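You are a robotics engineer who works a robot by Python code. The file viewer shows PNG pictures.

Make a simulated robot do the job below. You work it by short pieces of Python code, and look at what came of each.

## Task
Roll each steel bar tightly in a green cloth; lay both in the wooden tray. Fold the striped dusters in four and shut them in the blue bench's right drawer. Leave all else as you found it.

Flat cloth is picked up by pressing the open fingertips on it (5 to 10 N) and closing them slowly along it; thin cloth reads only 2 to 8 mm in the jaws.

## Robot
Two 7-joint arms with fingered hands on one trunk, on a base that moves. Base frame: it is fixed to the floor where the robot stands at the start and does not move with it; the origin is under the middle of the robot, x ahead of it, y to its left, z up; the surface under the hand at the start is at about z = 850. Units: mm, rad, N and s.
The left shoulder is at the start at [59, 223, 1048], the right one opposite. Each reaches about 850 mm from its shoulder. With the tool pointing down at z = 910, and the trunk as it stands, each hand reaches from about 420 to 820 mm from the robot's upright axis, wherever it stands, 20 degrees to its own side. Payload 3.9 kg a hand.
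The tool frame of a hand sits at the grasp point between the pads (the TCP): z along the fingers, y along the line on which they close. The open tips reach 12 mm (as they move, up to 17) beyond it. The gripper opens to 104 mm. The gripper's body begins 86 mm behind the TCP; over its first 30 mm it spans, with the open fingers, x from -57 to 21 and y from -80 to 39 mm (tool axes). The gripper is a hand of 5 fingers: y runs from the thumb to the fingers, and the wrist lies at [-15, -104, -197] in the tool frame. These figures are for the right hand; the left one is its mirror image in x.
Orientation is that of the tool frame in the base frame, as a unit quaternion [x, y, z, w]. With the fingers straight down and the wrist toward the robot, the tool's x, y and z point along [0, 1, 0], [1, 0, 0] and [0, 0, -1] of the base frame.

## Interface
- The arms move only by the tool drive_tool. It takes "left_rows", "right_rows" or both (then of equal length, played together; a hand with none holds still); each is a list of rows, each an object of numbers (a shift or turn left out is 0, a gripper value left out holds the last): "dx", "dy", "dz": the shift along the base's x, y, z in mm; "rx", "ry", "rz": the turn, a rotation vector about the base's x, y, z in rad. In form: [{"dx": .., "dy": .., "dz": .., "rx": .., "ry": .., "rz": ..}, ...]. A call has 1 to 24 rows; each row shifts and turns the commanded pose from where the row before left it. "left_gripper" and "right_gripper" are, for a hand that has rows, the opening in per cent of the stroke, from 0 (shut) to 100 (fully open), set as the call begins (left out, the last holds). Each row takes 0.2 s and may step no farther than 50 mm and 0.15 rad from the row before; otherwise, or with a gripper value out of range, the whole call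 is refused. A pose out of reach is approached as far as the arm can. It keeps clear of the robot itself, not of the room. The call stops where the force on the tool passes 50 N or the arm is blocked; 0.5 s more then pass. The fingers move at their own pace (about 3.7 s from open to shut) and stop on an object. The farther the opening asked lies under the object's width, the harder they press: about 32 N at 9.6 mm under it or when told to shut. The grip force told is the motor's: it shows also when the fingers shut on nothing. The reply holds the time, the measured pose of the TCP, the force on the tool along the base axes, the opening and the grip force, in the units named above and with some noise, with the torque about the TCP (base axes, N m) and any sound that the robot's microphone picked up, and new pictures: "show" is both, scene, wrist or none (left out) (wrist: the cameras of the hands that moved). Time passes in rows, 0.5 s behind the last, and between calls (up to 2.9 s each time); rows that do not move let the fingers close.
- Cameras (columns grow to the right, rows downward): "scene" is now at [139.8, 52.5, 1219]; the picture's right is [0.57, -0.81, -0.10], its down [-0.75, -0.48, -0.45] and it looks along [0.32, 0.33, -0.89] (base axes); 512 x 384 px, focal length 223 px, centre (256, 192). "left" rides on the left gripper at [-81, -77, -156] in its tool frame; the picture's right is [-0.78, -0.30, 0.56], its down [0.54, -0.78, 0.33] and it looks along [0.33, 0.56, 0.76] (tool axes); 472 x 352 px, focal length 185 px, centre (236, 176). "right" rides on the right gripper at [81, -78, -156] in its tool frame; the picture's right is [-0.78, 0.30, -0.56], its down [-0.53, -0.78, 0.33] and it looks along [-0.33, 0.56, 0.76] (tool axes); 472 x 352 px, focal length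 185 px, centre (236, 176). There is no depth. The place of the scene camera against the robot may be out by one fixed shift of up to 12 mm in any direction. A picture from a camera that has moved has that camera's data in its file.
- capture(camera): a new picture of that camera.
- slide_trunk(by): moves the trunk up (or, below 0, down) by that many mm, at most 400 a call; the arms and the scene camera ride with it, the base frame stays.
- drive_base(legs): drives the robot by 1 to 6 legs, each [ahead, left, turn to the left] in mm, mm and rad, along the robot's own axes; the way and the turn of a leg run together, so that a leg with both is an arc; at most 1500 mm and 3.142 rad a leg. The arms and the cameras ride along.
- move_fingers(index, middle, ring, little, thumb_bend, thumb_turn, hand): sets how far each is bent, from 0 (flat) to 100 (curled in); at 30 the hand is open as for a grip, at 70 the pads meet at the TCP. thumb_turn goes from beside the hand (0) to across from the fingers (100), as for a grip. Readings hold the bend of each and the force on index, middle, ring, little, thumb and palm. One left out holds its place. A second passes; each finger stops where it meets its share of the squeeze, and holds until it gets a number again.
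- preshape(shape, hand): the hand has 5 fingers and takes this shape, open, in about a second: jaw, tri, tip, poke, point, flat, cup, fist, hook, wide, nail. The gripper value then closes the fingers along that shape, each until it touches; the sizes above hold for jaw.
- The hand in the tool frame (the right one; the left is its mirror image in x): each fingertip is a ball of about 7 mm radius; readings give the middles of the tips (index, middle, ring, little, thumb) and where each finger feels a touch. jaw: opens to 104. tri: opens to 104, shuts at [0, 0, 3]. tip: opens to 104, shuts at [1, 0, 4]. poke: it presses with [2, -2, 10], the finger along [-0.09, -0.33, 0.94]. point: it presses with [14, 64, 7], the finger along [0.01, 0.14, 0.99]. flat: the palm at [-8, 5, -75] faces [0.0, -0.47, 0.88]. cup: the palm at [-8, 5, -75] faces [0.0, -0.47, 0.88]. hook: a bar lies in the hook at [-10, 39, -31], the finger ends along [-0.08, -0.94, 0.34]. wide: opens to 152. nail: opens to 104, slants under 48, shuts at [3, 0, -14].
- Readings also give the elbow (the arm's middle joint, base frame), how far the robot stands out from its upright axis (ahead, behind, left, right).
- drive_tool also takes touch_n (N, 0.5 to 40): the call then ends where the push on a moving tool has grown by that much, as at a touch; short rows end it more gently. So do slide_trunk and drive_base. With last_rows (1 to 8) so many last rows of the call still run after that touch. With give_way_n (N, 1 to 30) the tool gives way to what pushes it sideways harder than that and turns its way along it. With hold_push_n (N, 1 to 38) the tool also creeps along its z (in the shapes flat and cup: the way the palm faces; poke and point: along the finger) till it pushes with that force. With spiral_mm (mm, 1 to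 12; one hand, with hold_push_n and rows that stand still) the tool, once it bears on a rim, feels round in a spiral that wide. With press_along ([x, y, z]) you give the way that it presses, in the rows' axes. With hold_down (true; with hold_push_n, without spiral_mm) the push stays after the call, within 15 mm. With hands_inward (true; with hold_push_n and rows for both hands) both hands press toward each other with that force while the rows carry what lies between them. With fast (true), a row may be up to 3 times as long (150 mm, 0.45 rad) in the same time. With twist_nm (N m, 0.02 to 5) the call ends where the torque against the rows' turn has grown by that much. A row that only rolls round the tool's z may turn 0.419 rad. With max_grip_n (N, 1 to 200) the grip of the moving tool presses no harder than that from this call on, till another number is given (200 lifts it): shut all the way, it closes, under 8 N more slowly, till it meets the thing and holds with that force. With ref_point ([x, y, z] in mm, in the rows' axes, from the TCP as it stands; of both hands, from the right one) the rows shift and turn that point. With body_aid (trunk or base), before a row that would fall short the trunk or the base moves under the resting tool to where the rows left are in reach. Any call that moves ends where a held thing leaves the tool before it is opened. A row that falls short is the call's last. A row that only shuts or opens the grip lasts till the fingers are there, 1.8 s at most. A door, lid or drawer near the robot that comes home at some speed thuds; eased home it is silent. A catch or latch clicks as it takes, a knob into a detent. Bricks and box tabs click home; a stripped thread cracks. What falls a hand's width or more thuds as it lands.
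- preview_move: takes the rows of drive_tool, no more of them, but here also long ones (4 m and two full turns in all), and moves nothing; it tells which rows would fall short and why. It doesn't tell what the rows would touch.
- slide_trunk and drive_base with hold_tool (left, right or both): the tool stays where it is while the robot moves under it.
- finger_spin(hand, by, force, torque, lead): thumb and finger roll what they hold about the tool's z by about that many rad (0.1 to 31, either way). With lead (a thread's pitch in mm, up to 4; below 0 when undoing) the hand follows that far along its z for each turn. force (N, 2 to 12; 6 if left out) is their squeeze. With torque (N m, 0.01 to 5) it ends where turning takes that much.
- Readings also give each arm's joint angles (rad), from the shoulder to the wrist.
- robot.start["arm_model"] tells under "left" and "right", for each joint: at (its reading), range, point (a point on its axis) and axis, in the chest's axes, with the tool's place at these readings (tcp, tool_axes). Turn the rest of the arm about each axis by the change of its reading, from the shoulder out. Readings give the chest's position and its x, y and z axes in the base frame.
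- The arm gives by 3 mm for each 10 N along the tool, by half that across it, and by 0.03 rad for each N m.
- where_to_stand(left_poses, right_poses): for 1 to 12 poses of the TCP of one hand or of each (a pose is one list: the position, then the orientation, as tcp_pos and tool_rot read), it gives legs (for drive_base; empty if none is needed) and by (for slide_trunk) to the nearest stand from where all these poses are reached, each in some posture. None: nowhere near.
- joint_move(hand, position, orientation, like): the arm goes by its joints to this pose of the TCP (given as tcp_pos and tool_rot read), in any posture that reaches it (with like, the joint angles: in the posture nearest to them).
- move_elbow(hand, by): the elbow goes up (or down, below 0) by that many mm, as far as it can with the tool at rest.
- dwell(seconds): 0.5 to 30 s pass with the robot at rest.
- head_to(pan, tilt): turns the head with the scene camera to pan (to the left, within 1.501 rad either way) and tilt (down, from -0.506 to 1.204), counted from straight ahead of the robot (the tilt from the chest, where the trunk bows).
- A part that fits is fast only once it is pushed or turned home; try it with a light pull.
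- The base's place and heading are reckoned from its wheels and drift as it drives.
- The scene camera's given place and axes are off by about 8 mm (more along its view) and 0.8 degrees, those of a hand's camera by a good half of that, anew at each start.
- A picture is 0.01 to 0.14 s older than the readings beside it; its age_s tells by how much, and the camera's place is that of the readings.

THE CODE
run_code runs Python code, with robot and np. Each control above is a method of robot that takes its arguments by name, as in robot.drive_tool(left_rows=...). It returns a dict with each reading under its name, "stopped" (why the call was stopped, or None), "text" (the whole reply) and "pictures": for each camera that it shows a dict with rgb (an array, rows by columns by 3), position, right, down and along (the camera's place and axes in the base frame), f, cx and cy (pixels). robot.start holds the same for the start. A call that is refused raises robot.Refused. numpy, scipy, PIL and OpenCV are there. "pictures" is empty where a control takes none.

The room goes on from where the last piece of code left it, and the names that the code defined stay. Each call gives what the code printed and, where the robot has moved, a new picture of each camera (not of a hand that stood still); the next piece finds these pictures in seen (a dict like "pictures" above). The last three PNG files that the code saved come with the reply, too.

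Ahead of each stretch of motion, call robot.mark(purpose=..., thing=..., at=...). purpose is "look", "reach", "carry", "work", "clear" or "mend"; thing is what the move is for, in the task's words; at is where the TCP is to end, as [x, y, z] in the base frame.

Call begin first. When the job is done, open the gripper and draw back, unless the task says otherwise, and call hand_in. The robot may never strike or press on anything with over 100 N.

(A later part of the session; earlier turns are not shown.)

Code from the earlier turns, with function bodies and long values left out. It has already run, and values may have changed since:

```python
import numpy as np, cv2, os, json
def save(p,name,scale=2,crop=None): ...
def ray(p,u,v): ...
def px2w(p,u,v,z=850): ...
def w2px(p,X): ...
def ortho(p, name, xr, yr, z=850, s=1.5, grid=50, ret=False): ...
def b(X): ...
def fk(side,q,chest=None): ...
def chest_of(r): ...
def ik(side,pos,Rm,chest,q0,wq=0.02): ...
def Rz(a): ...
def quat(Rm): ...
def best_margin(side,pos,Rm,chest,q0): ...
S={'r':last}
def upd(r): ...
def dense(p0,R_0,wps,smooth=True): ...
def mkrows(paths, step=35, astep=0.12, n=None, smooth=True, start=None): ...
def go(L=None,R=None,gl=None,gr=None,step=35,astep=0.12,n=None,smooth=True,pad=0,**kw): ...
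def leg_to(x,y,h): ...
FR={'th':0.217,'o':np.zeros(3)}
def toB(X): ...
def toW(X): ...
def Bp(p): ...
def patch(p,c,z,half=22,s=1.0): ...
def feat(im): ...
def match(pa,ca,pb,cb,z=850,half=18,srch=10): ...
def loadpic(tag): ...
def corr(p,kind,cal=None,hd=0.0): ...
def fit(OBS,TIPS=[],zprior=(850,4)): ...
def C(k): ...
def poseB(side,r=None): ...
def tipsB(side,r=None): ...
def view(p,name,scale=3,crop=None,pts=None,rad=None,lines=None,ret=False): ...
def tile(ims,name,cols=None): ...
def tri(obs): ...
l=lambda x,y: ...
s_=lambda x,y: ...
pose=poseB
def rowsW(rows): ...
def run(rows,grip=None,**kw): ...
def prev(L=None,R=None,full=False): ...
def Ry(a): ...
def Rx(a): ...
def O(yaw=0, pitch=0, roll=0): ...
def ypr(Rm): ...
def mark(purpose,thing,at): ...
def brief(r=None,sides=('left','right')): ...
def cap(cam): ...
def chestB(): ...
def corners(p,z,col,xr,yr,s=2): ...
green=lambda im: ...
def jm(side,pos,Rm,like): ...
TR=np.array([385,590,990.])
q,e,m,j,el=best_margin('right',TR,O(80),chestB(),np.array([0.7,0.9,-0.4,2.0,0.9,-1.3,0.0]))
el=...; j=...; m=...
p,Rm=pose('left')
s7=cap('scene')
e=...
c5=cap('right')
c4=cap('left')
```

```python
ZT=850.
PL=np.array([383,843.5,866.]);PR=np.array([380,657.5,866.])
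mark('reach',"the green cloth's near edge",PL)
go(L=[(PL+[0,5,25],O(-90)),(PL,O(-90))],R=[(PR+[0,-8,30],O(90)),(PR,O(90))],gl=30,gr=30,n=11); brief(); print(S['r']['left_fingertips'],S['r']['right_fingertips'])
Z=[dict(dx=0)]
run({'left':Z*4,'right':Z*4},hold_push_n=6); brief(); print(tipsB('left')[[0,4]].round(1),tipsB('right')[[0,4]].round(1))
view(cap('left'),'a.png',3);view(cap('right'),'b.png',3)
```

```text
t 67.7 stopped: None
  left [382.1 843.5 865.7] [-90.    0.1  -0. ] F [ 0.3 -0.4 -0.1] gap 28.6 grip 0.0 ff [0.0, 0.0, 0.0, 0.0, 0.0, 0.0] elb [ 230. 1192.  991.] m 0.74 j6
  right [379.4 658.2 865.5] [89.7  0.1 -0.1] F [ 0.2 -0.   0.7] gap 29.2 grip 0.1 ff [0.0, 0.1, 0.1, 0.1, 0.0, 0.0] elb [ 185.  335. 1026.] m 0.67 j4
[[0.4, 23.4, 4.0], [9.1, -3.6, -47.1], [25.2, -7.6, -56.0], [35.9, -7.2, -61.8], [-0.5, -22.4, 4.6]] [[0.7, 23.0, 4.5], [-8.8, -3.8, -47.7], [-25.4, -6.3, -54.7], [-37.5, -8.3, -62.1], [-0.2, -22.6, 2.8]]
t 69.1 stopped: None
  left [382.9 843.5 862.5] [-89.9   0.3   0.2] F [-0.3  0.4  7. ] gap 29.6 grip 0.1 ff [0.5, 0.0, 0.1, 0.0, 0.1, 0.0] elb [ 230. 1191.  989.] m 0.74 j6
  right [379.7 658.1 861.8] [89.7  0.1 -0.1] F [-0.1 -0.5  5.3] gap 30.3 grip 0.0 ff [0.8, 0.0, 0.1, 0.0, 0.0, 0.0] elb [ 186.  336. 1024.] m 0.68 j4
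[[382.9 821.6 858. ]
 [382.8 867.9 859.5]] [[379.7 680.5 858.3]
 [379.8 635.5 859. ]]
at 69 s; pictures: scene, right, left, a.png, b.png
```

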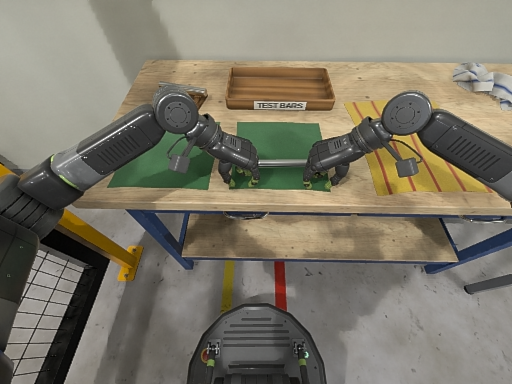

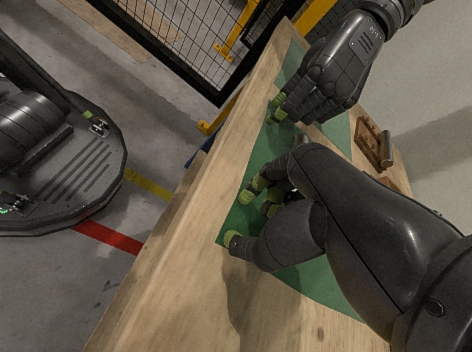

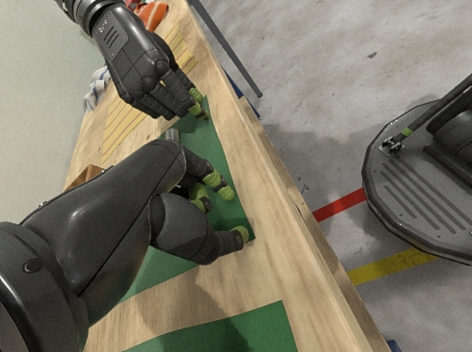

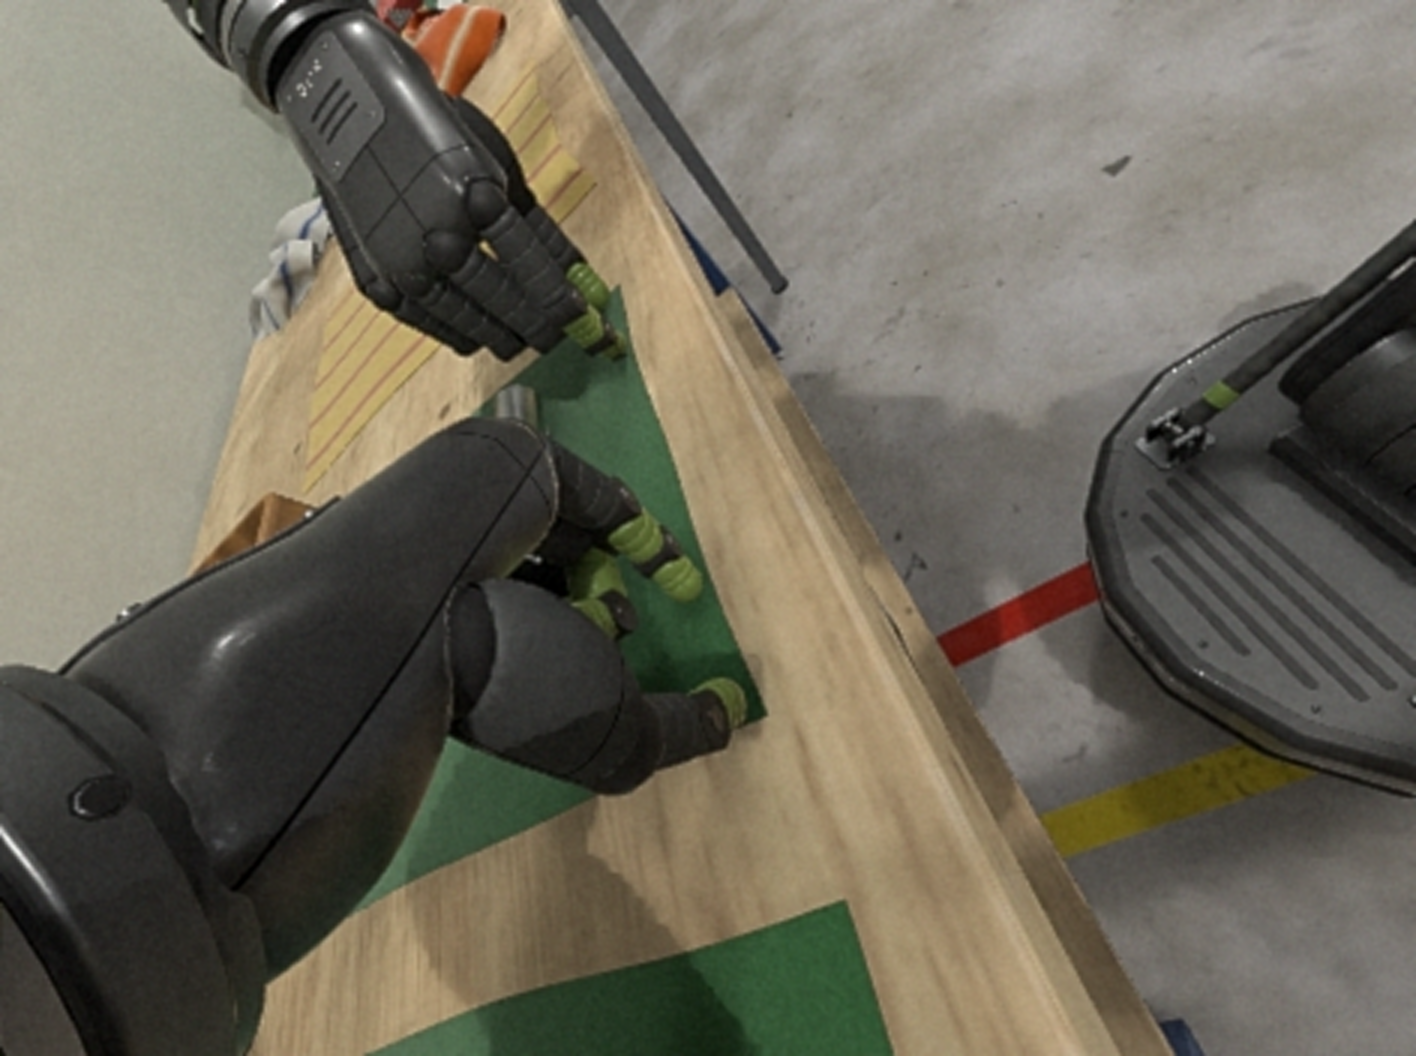

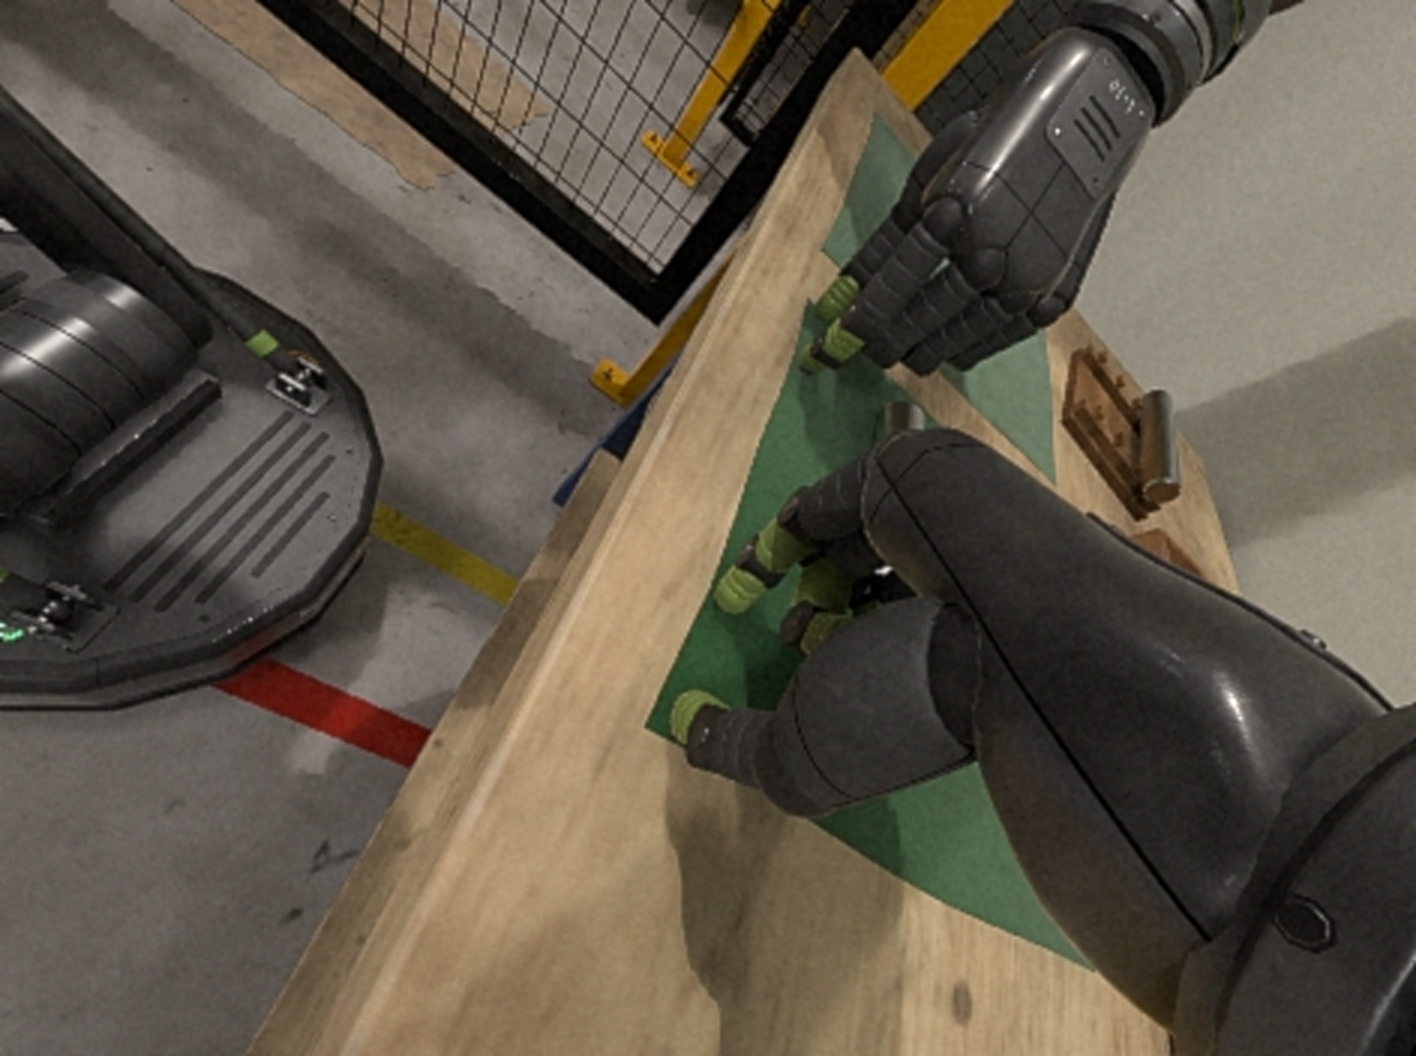

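```python
mark('work',"the green cloth's near edge",PL+[0,-14,-4])
run({'left':[dict(dy=-2.8)]*5+Z*3,'right':[dict(dy=2.8)]*5+Z*3},{'left':0,'right':0},hold_push_n=6); brief(); print(tipsB('left')[[0,4]].round(1),tipsB('right')[[0,4]].round(1))
def hands(name='a.png',sc=6):
    a=cap('left');b_=cap('right')
    tile([view(a,None,sc,(160,90,310,280),ret=True),view(b_,None,sc,(162,90,312,280),ret=True)],name); return a,b_
hands(); s7=cap('scene'); view(s7,'b.png',8,crop=(200,110,360,210))
```

```text
t 71.2 stopped: None
  left [383.2 830.3 863. ] [-89.9   0.2   0.1] F [0.  0.6 6.4] gap 0.0 grip 31.5 ff [0.1, 0.1, 0.0, 0.0, 0.1, 0.0] elb [ 235. 1182.  989.] m 0.74 j6
  right [379.6 672.1 859.8] [89.7 -0.   0. ] F [ 0.3 -0.1  0.5] gap 0.0 grip 32.5 ff [0.1, 0.0, 0.0, 0.0, 0.1, 0.1] elb [ 193.  343. 1021.] m 0.68 j4
[[381.6 825.2 858.9]
 [382.7 837.6 859. ]] [[373.8 651.3 867.9]
 [387.6 681.  861.5]]
at 74 s; pictures: scene, right, left, a.png, b.png
```

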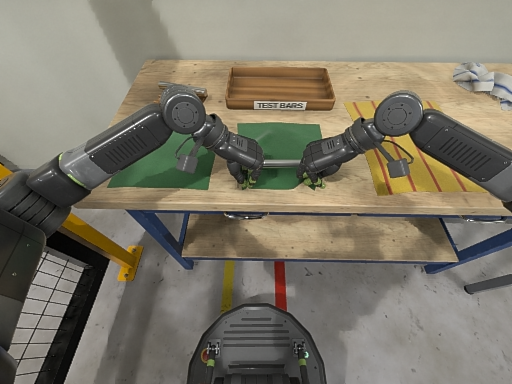

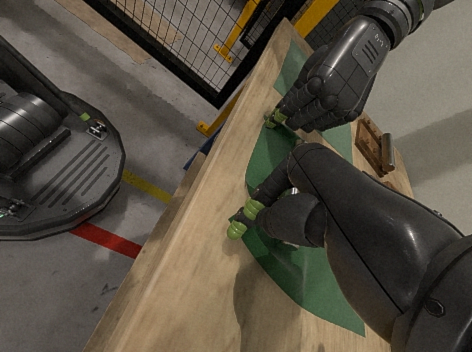

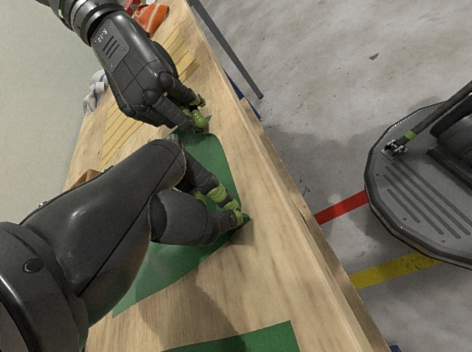

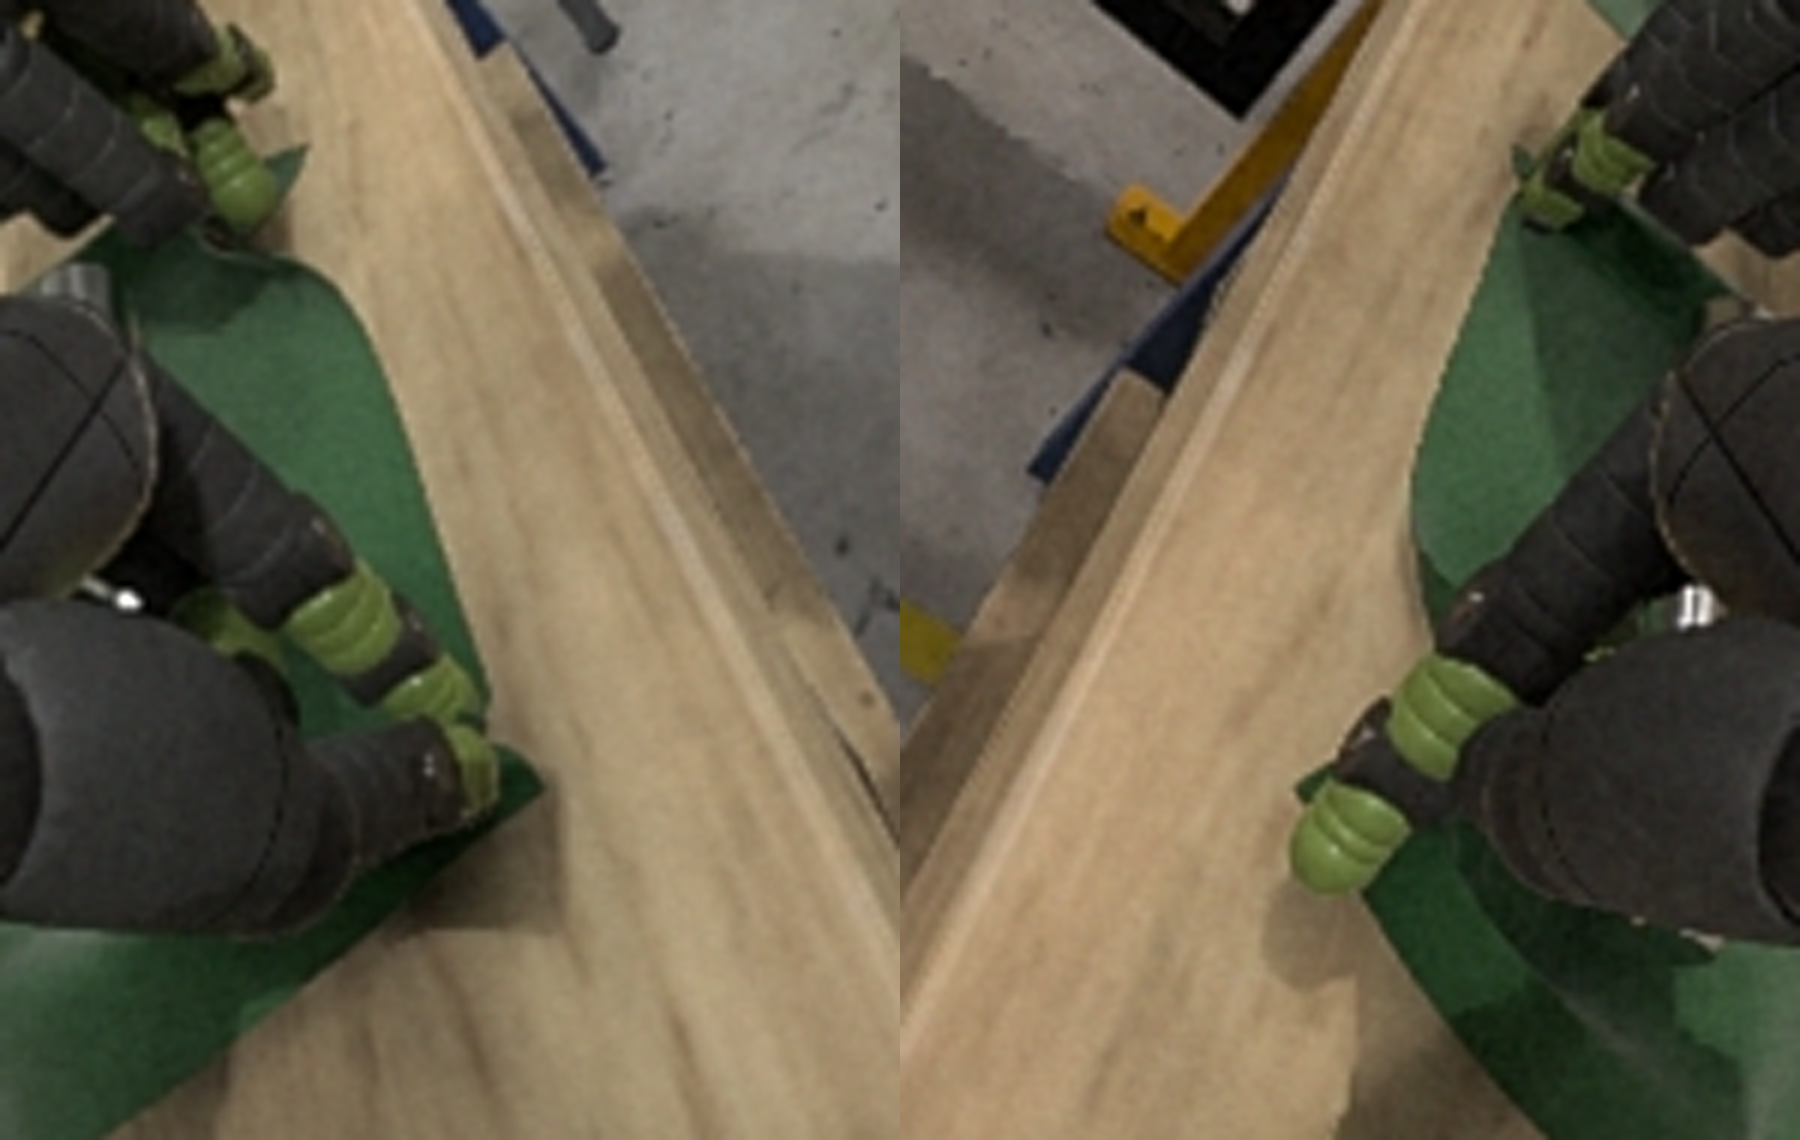

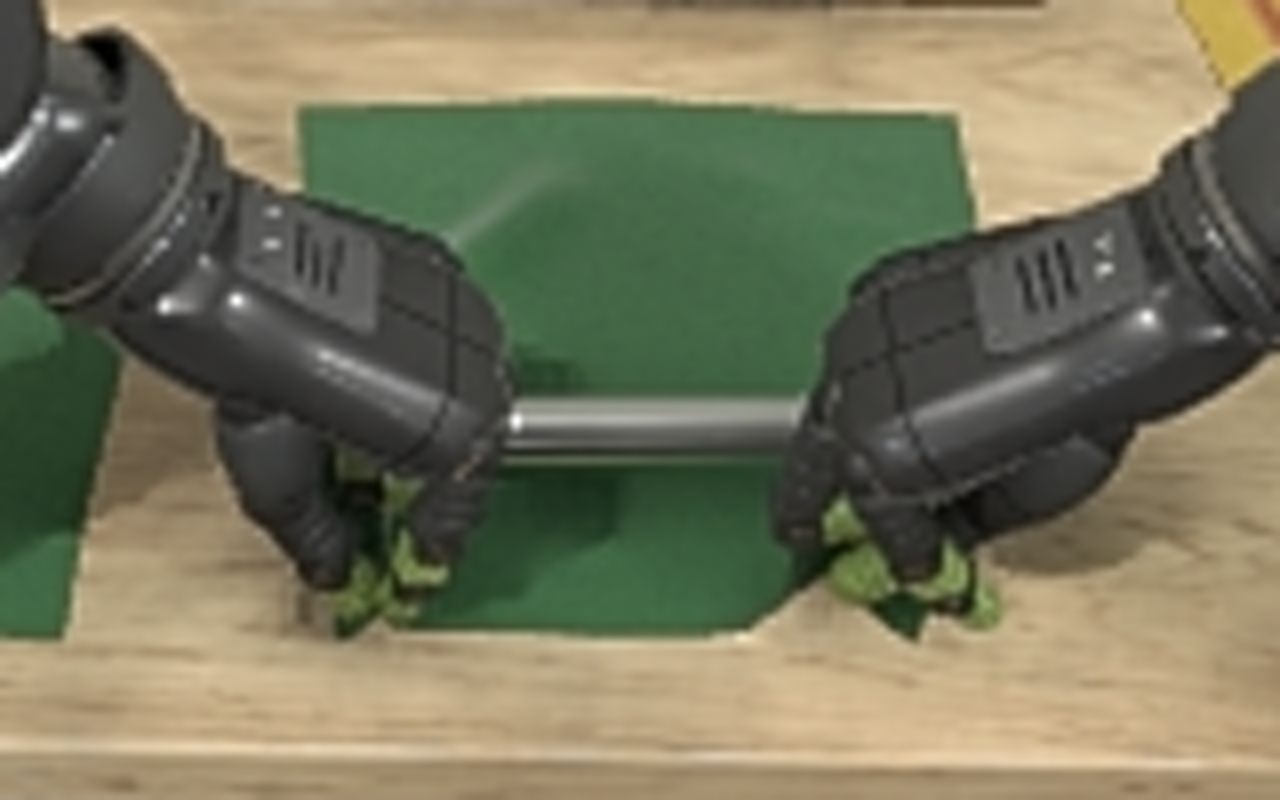

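```python
mark('mend',"the green cloth's near right corner",[380,660,885])
run({'left':[dict(dz=1.0)]+Z,'right':[dict(dz=6),dict(dz=6)]},max_grip_n=9); brief(); print(tipsB('left')[[0,4]].round(1),tipsB('right')[[0,4]].round(1))
hands(); s7=cap('scene'); view(s7,'b.png',8,crop=(200,110,360,210))
```

```text
t 75.3 stopped: None
  left [382.6 829.8 863.1] [-90.    0.2   0.1] F [ 0.6 -0.9  4.1] gap 0.0 grip 10.7 ff [0.0, 0.0, 0.0, 0.1, 0.0, 0.0] elb [ 235. 1182.  988.] m 0.74 j6
  right [379.8 671.6 872.4] [89.7  0.1 -0. ] F [0.2 0.1 0.4] gap 0.0 grip 10.5 ff [0.0, 0.1, 0.0, 0.0, 0.0, 0.1] elb [ 194.  343. 1025.] m 0.67 j4
[[380.9 824.8 859. ]
 [382.7 838.  859.3]] [[374.7 654.8 876.9]
 [387.7 680.4 874.1]]
at 78 s; pictures: scene, right, a.png, b.png
```

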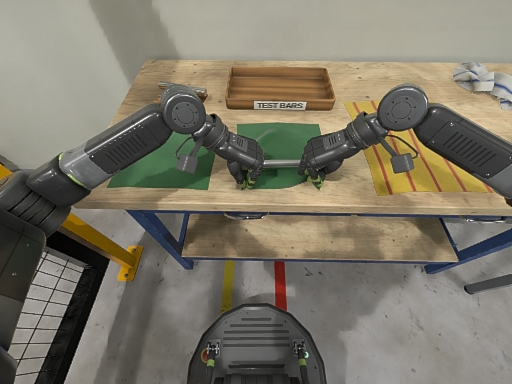

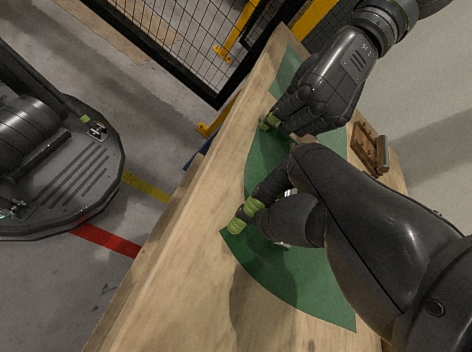

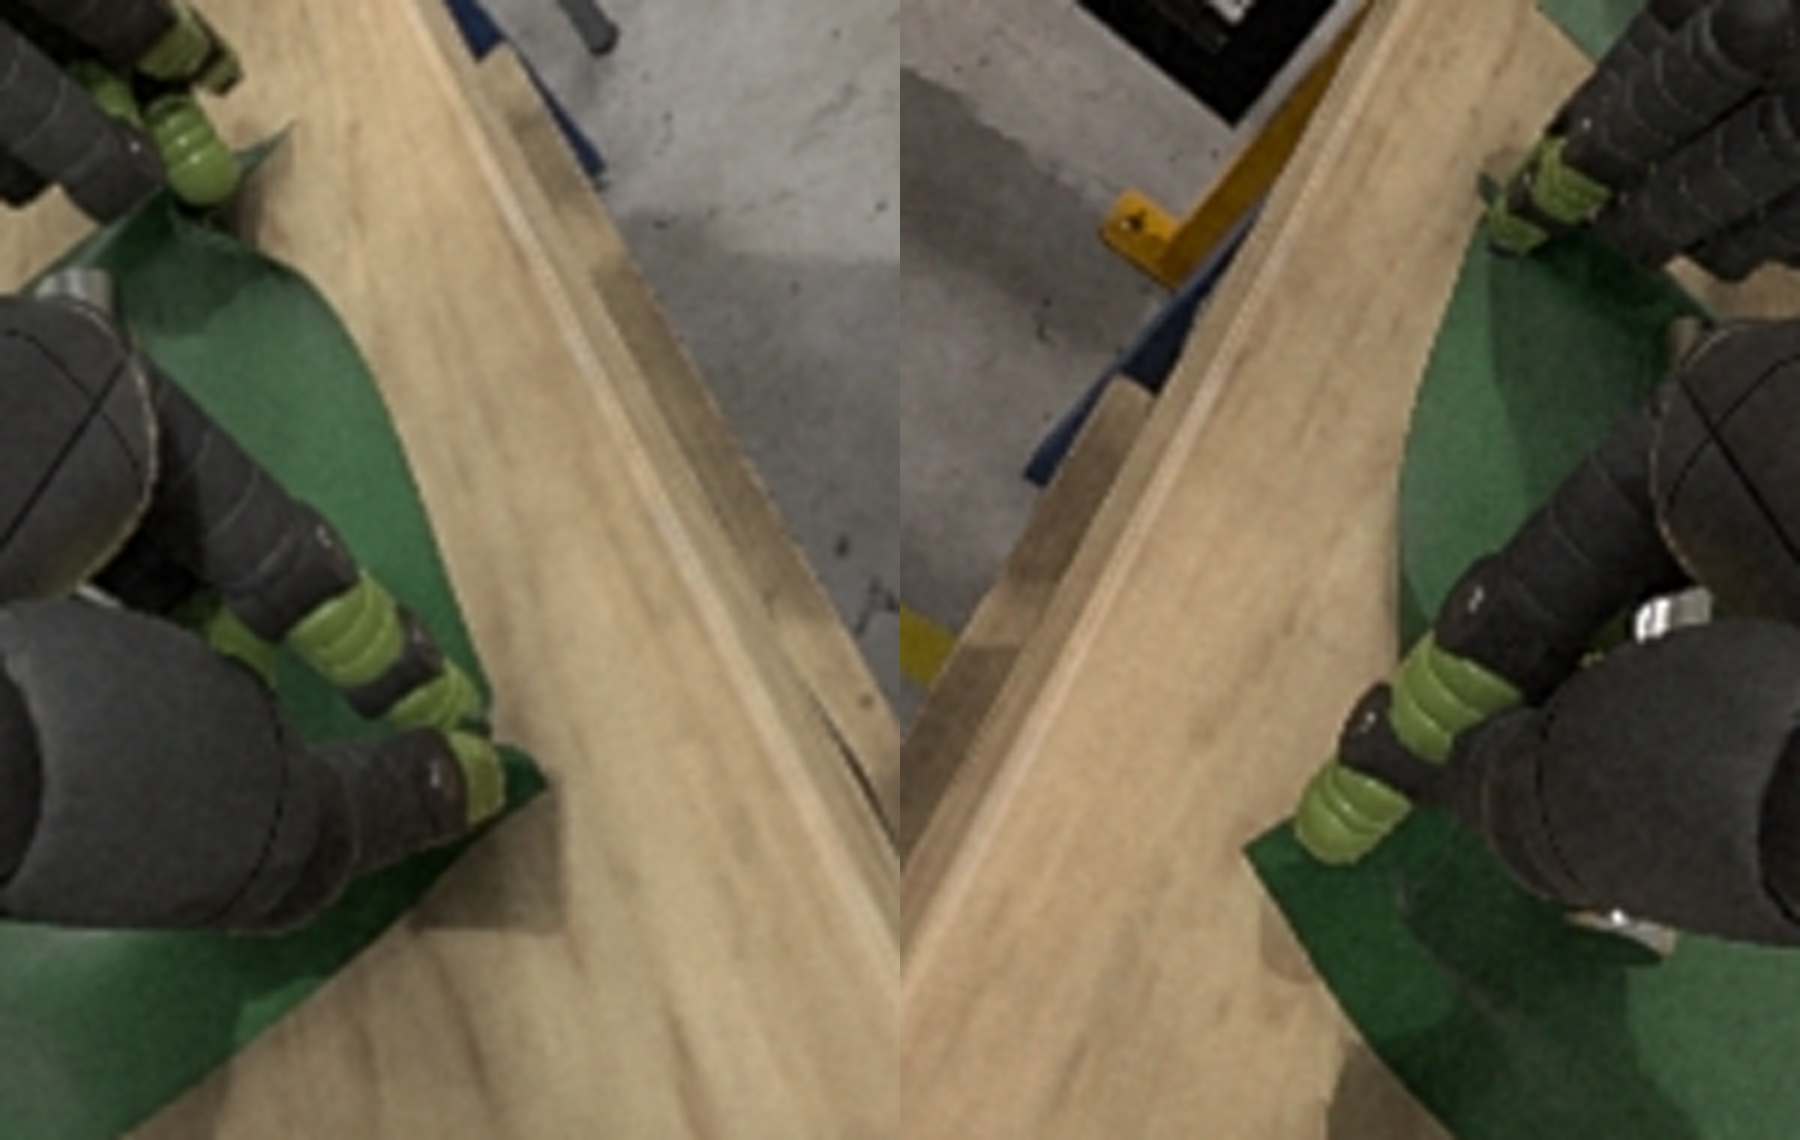

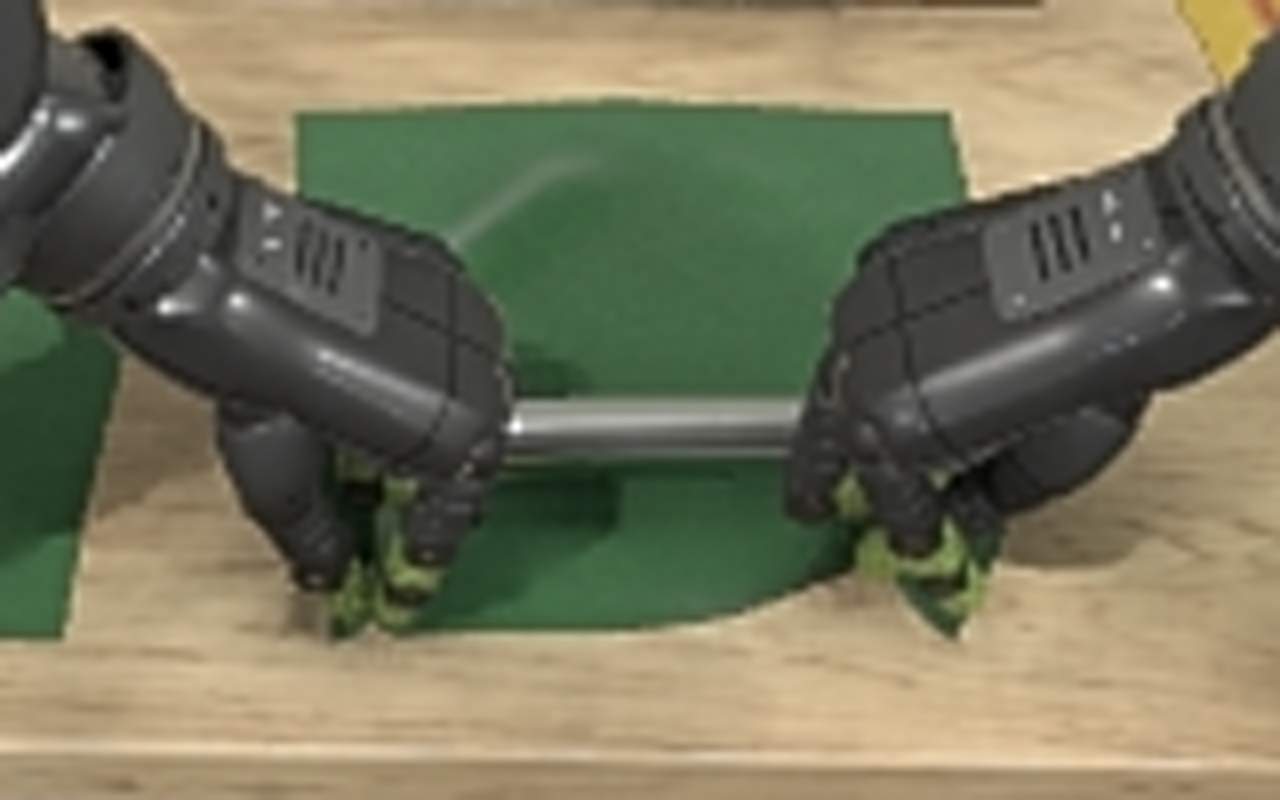

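```python
mark('work',"the green cloth's near edge",[396,830,893])
go(L=[([386,831,880],None),([396,832,895],None)],R=[([382,670,883],None),([392,668,895],None)],step=9); brief(); print(tipsB('left')[[0,4]].round(1),tipsB('right')[[0,4]].round(1))
hands(); s7=cap('scene'); view(s7,'b.png',8,crop=(200,110,360,210))
```

```text
t 79.7 stopped: None
  left [396.  832.2 893.3] [-90.    0.1  -0. ] F [ 0.7 -0.7 -0.7] gap 0.0 grip 8.8 ff [0.0, 0.0, 0.0, 0.0, 0.1, 0.0] elb [ 245. 1177. 1004.] m 0.69 j6
  right [391.5 668.4 895.8] [89.7  0.1 -0. ] F [ 0.1 -0.1  0.5] gap 0.0 grip 3.2 ff [0.0, 0.0, 0.0, 0.0, 0.0, 0.0] elb [ 201.  347. 1034.] m 0.71 j4
[[393.2 827.3 888.8]
 [395.  840.1 889.7]] [[387.2 663.  895.7]
 [398.5 670.5 895.2]]
at 80 s; pictures: scene, right, left, a.png, b.png
```

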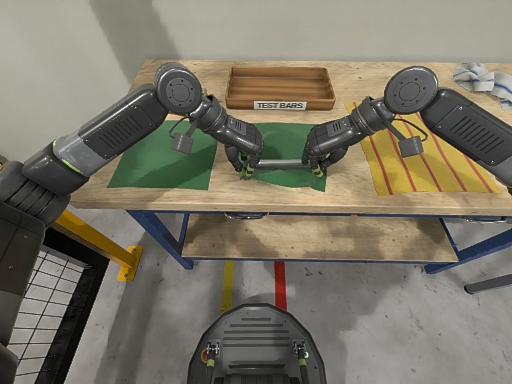

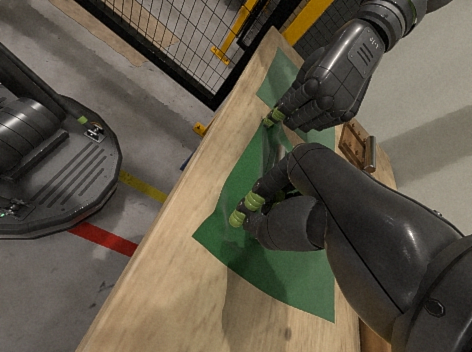

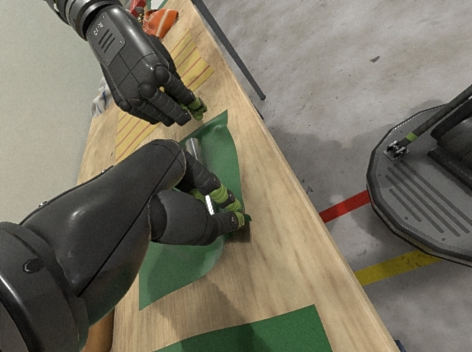

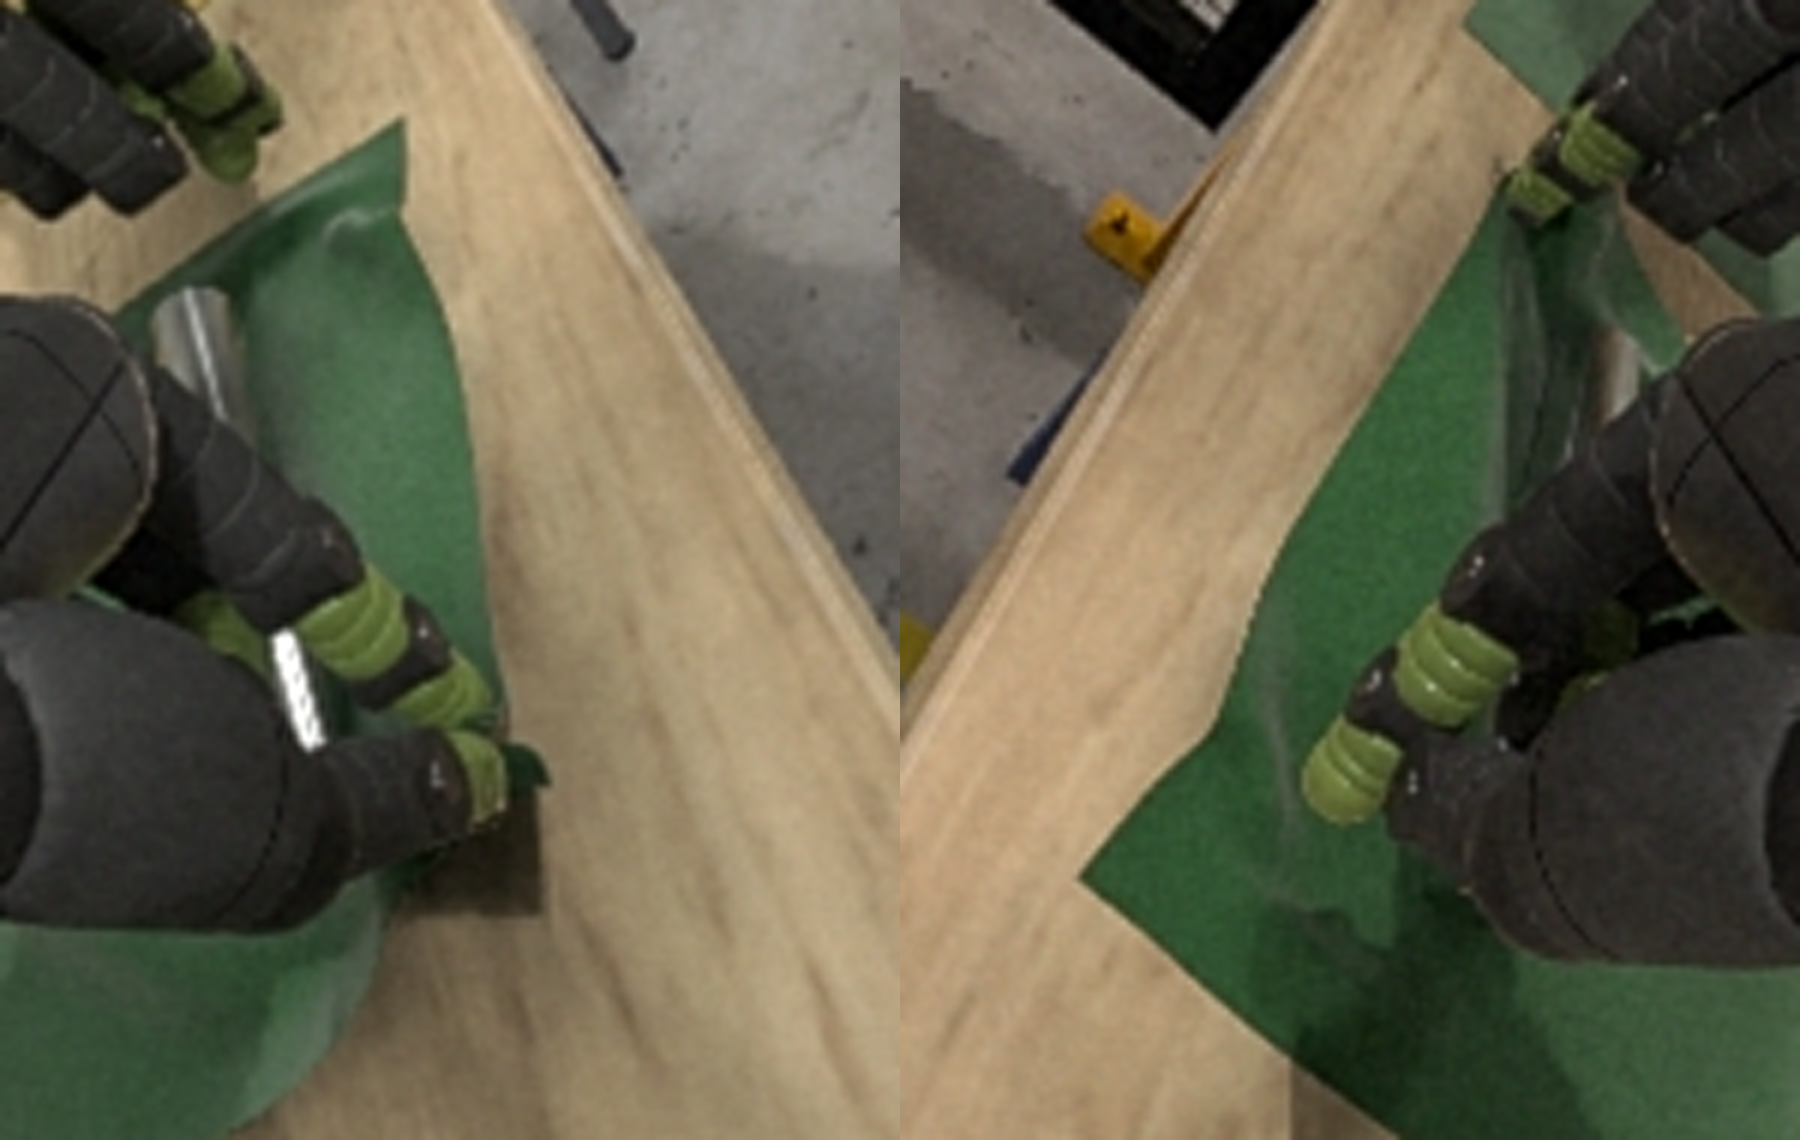

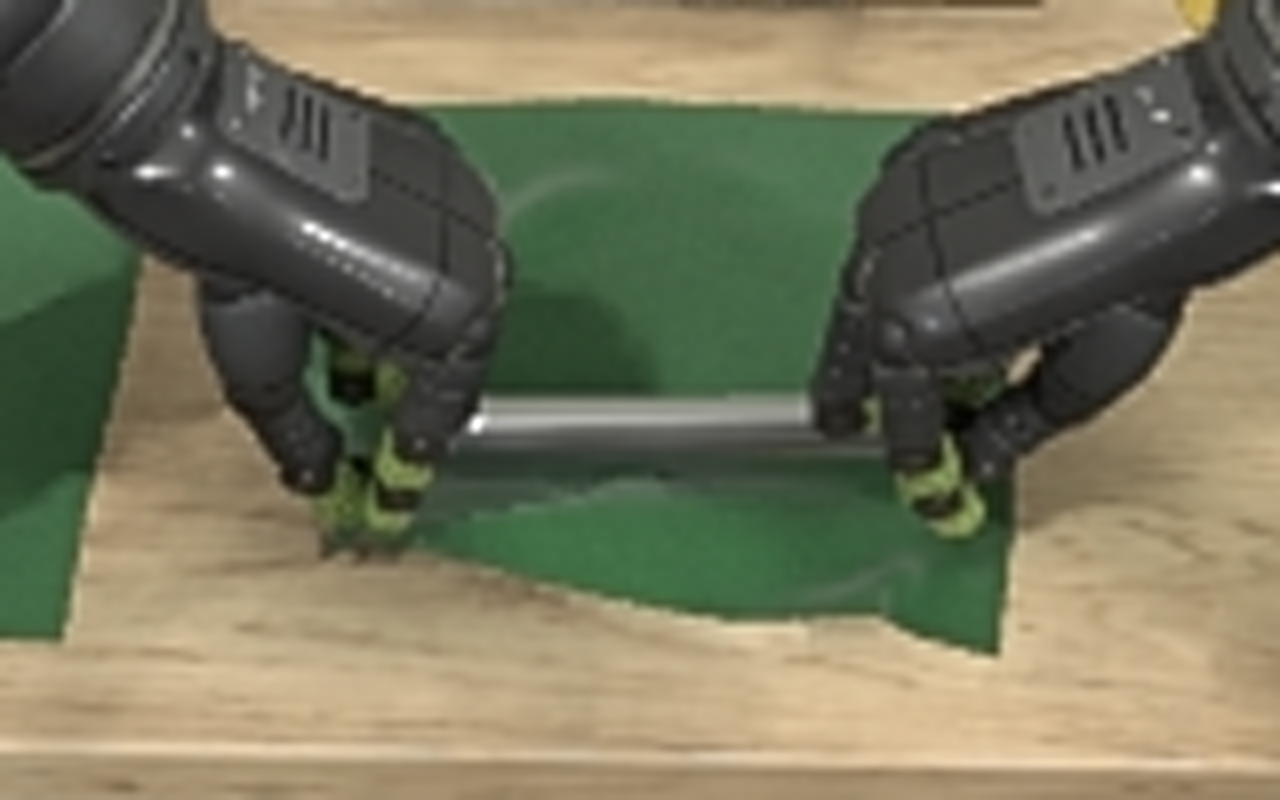

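```python
cl=cap('left');cr=cap('right')
X,e=tri([(cl,np.array([160+402/6,90+122/6])),(cr,np.array([162+182/6,90+877/6])),(s7,np.array([200+998/8,110+655/8]))]);print(X,e)
X2,e=tri([(cl,np.array([160+402/6,90+212/6])),(cr,np.array([162+310/6,90+730/6])),(s7,np.array([200+884/8,110+617/8]))]);print(X2,e)
ortho(cr,'a.png',(330,520),(590,800),z=851,s=4,grid=25)
```

```text
[368.48856427 641.14602848 851.55787851] [array([ 0.1, -0.2]), array([-0.3,  0.4]), array([-0.3, -0.2])]
[378.82180616 675.45361179 855.20133086] [array([-0.5, -0.2]), array([-0.5,  0.2]), array([-0.3,  0.1])]
at 80 s; pictures: a.png
```

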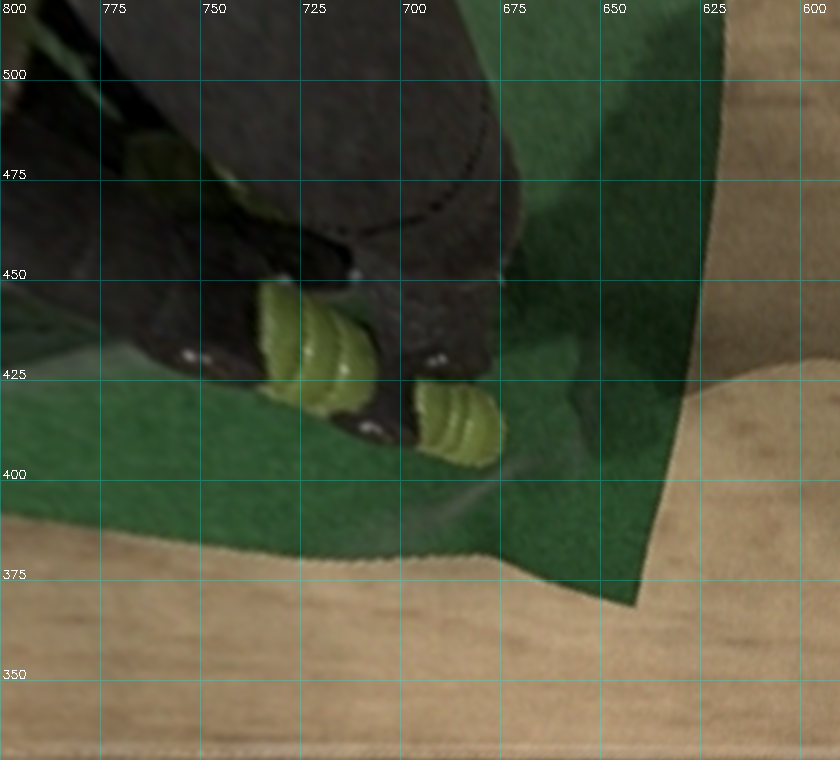

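```python
def pinch(side_pos,shift=None,push=6,grip=8,nclose=8):
    # side_pos: dict side -> (dx,dy) shift while closing
    run({s:Z*4 for s in side_pos},hold_push_n=push)
    run({s:[dict(dx=d[0]/5,dy=d[1]/5)]*5+Z*(nclose-5) for s,d in side_pos.items()},{s:0 for s in side_pos},hold_push_n=push,max_grip_n=grip)
    brief(sides=list(side_pos))
    for s in side_pos: print('  tips',s,S['r'][s+'_fingertips'])
PR=np.array([386,668,866.])
mark('mend',"the green cloth's near right corner",PR)
go(R=[(PR+[0,0,22],O(80)),(PR,O(78))],gr=30,n=8); brief(sides=['right']); print(S['r']['right_fingertips'])
pinch({'right':(1,7)})
hands(); s7=cap('scene'); view(s7,'b.png',8,crop=(200,110,360,210))
```

```text
t 81.8 stopped: None
  right [386.5 667.9 865.7] [78.5 -0.2  0.3] F [ 0.2 -0.3  0.4] gap 30.3 grip 0.0 ff [0.0, 0.0, 0.0, 0.0, 0.1, 0.1] elb [ 185.  335. 1024.] m 0.62 j4
[[0.4, 22.7, 5.1], [-9.2, -4.3, -47.2], [-25.2, -7.3, -56.5], [-37.3, -8.2, -62.4], [0.0, -23.6, 3.1]]
t 85.2 stopped: None
  right [387.5 673.9 859.5] [78.5 -0.2  0.2] F [ 0.5 -1.   6.2] gap 14.3 grip 7.7 ff [1.9, 0.0, 0.1, 0.1, 0.2, 0.0] elb [ 188.  339. 1020.] m 0.63 j4
  tips right [[1.8, 6.9, 1.5], [-8.3, -2.1, -58.9], [-25.0, -5.1, -64.6], [-37.3, -6.0, -70.1], [1.3, -8.0, 1.1]]
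at 85 s; pictures: scene, right, a.png, b.png
```

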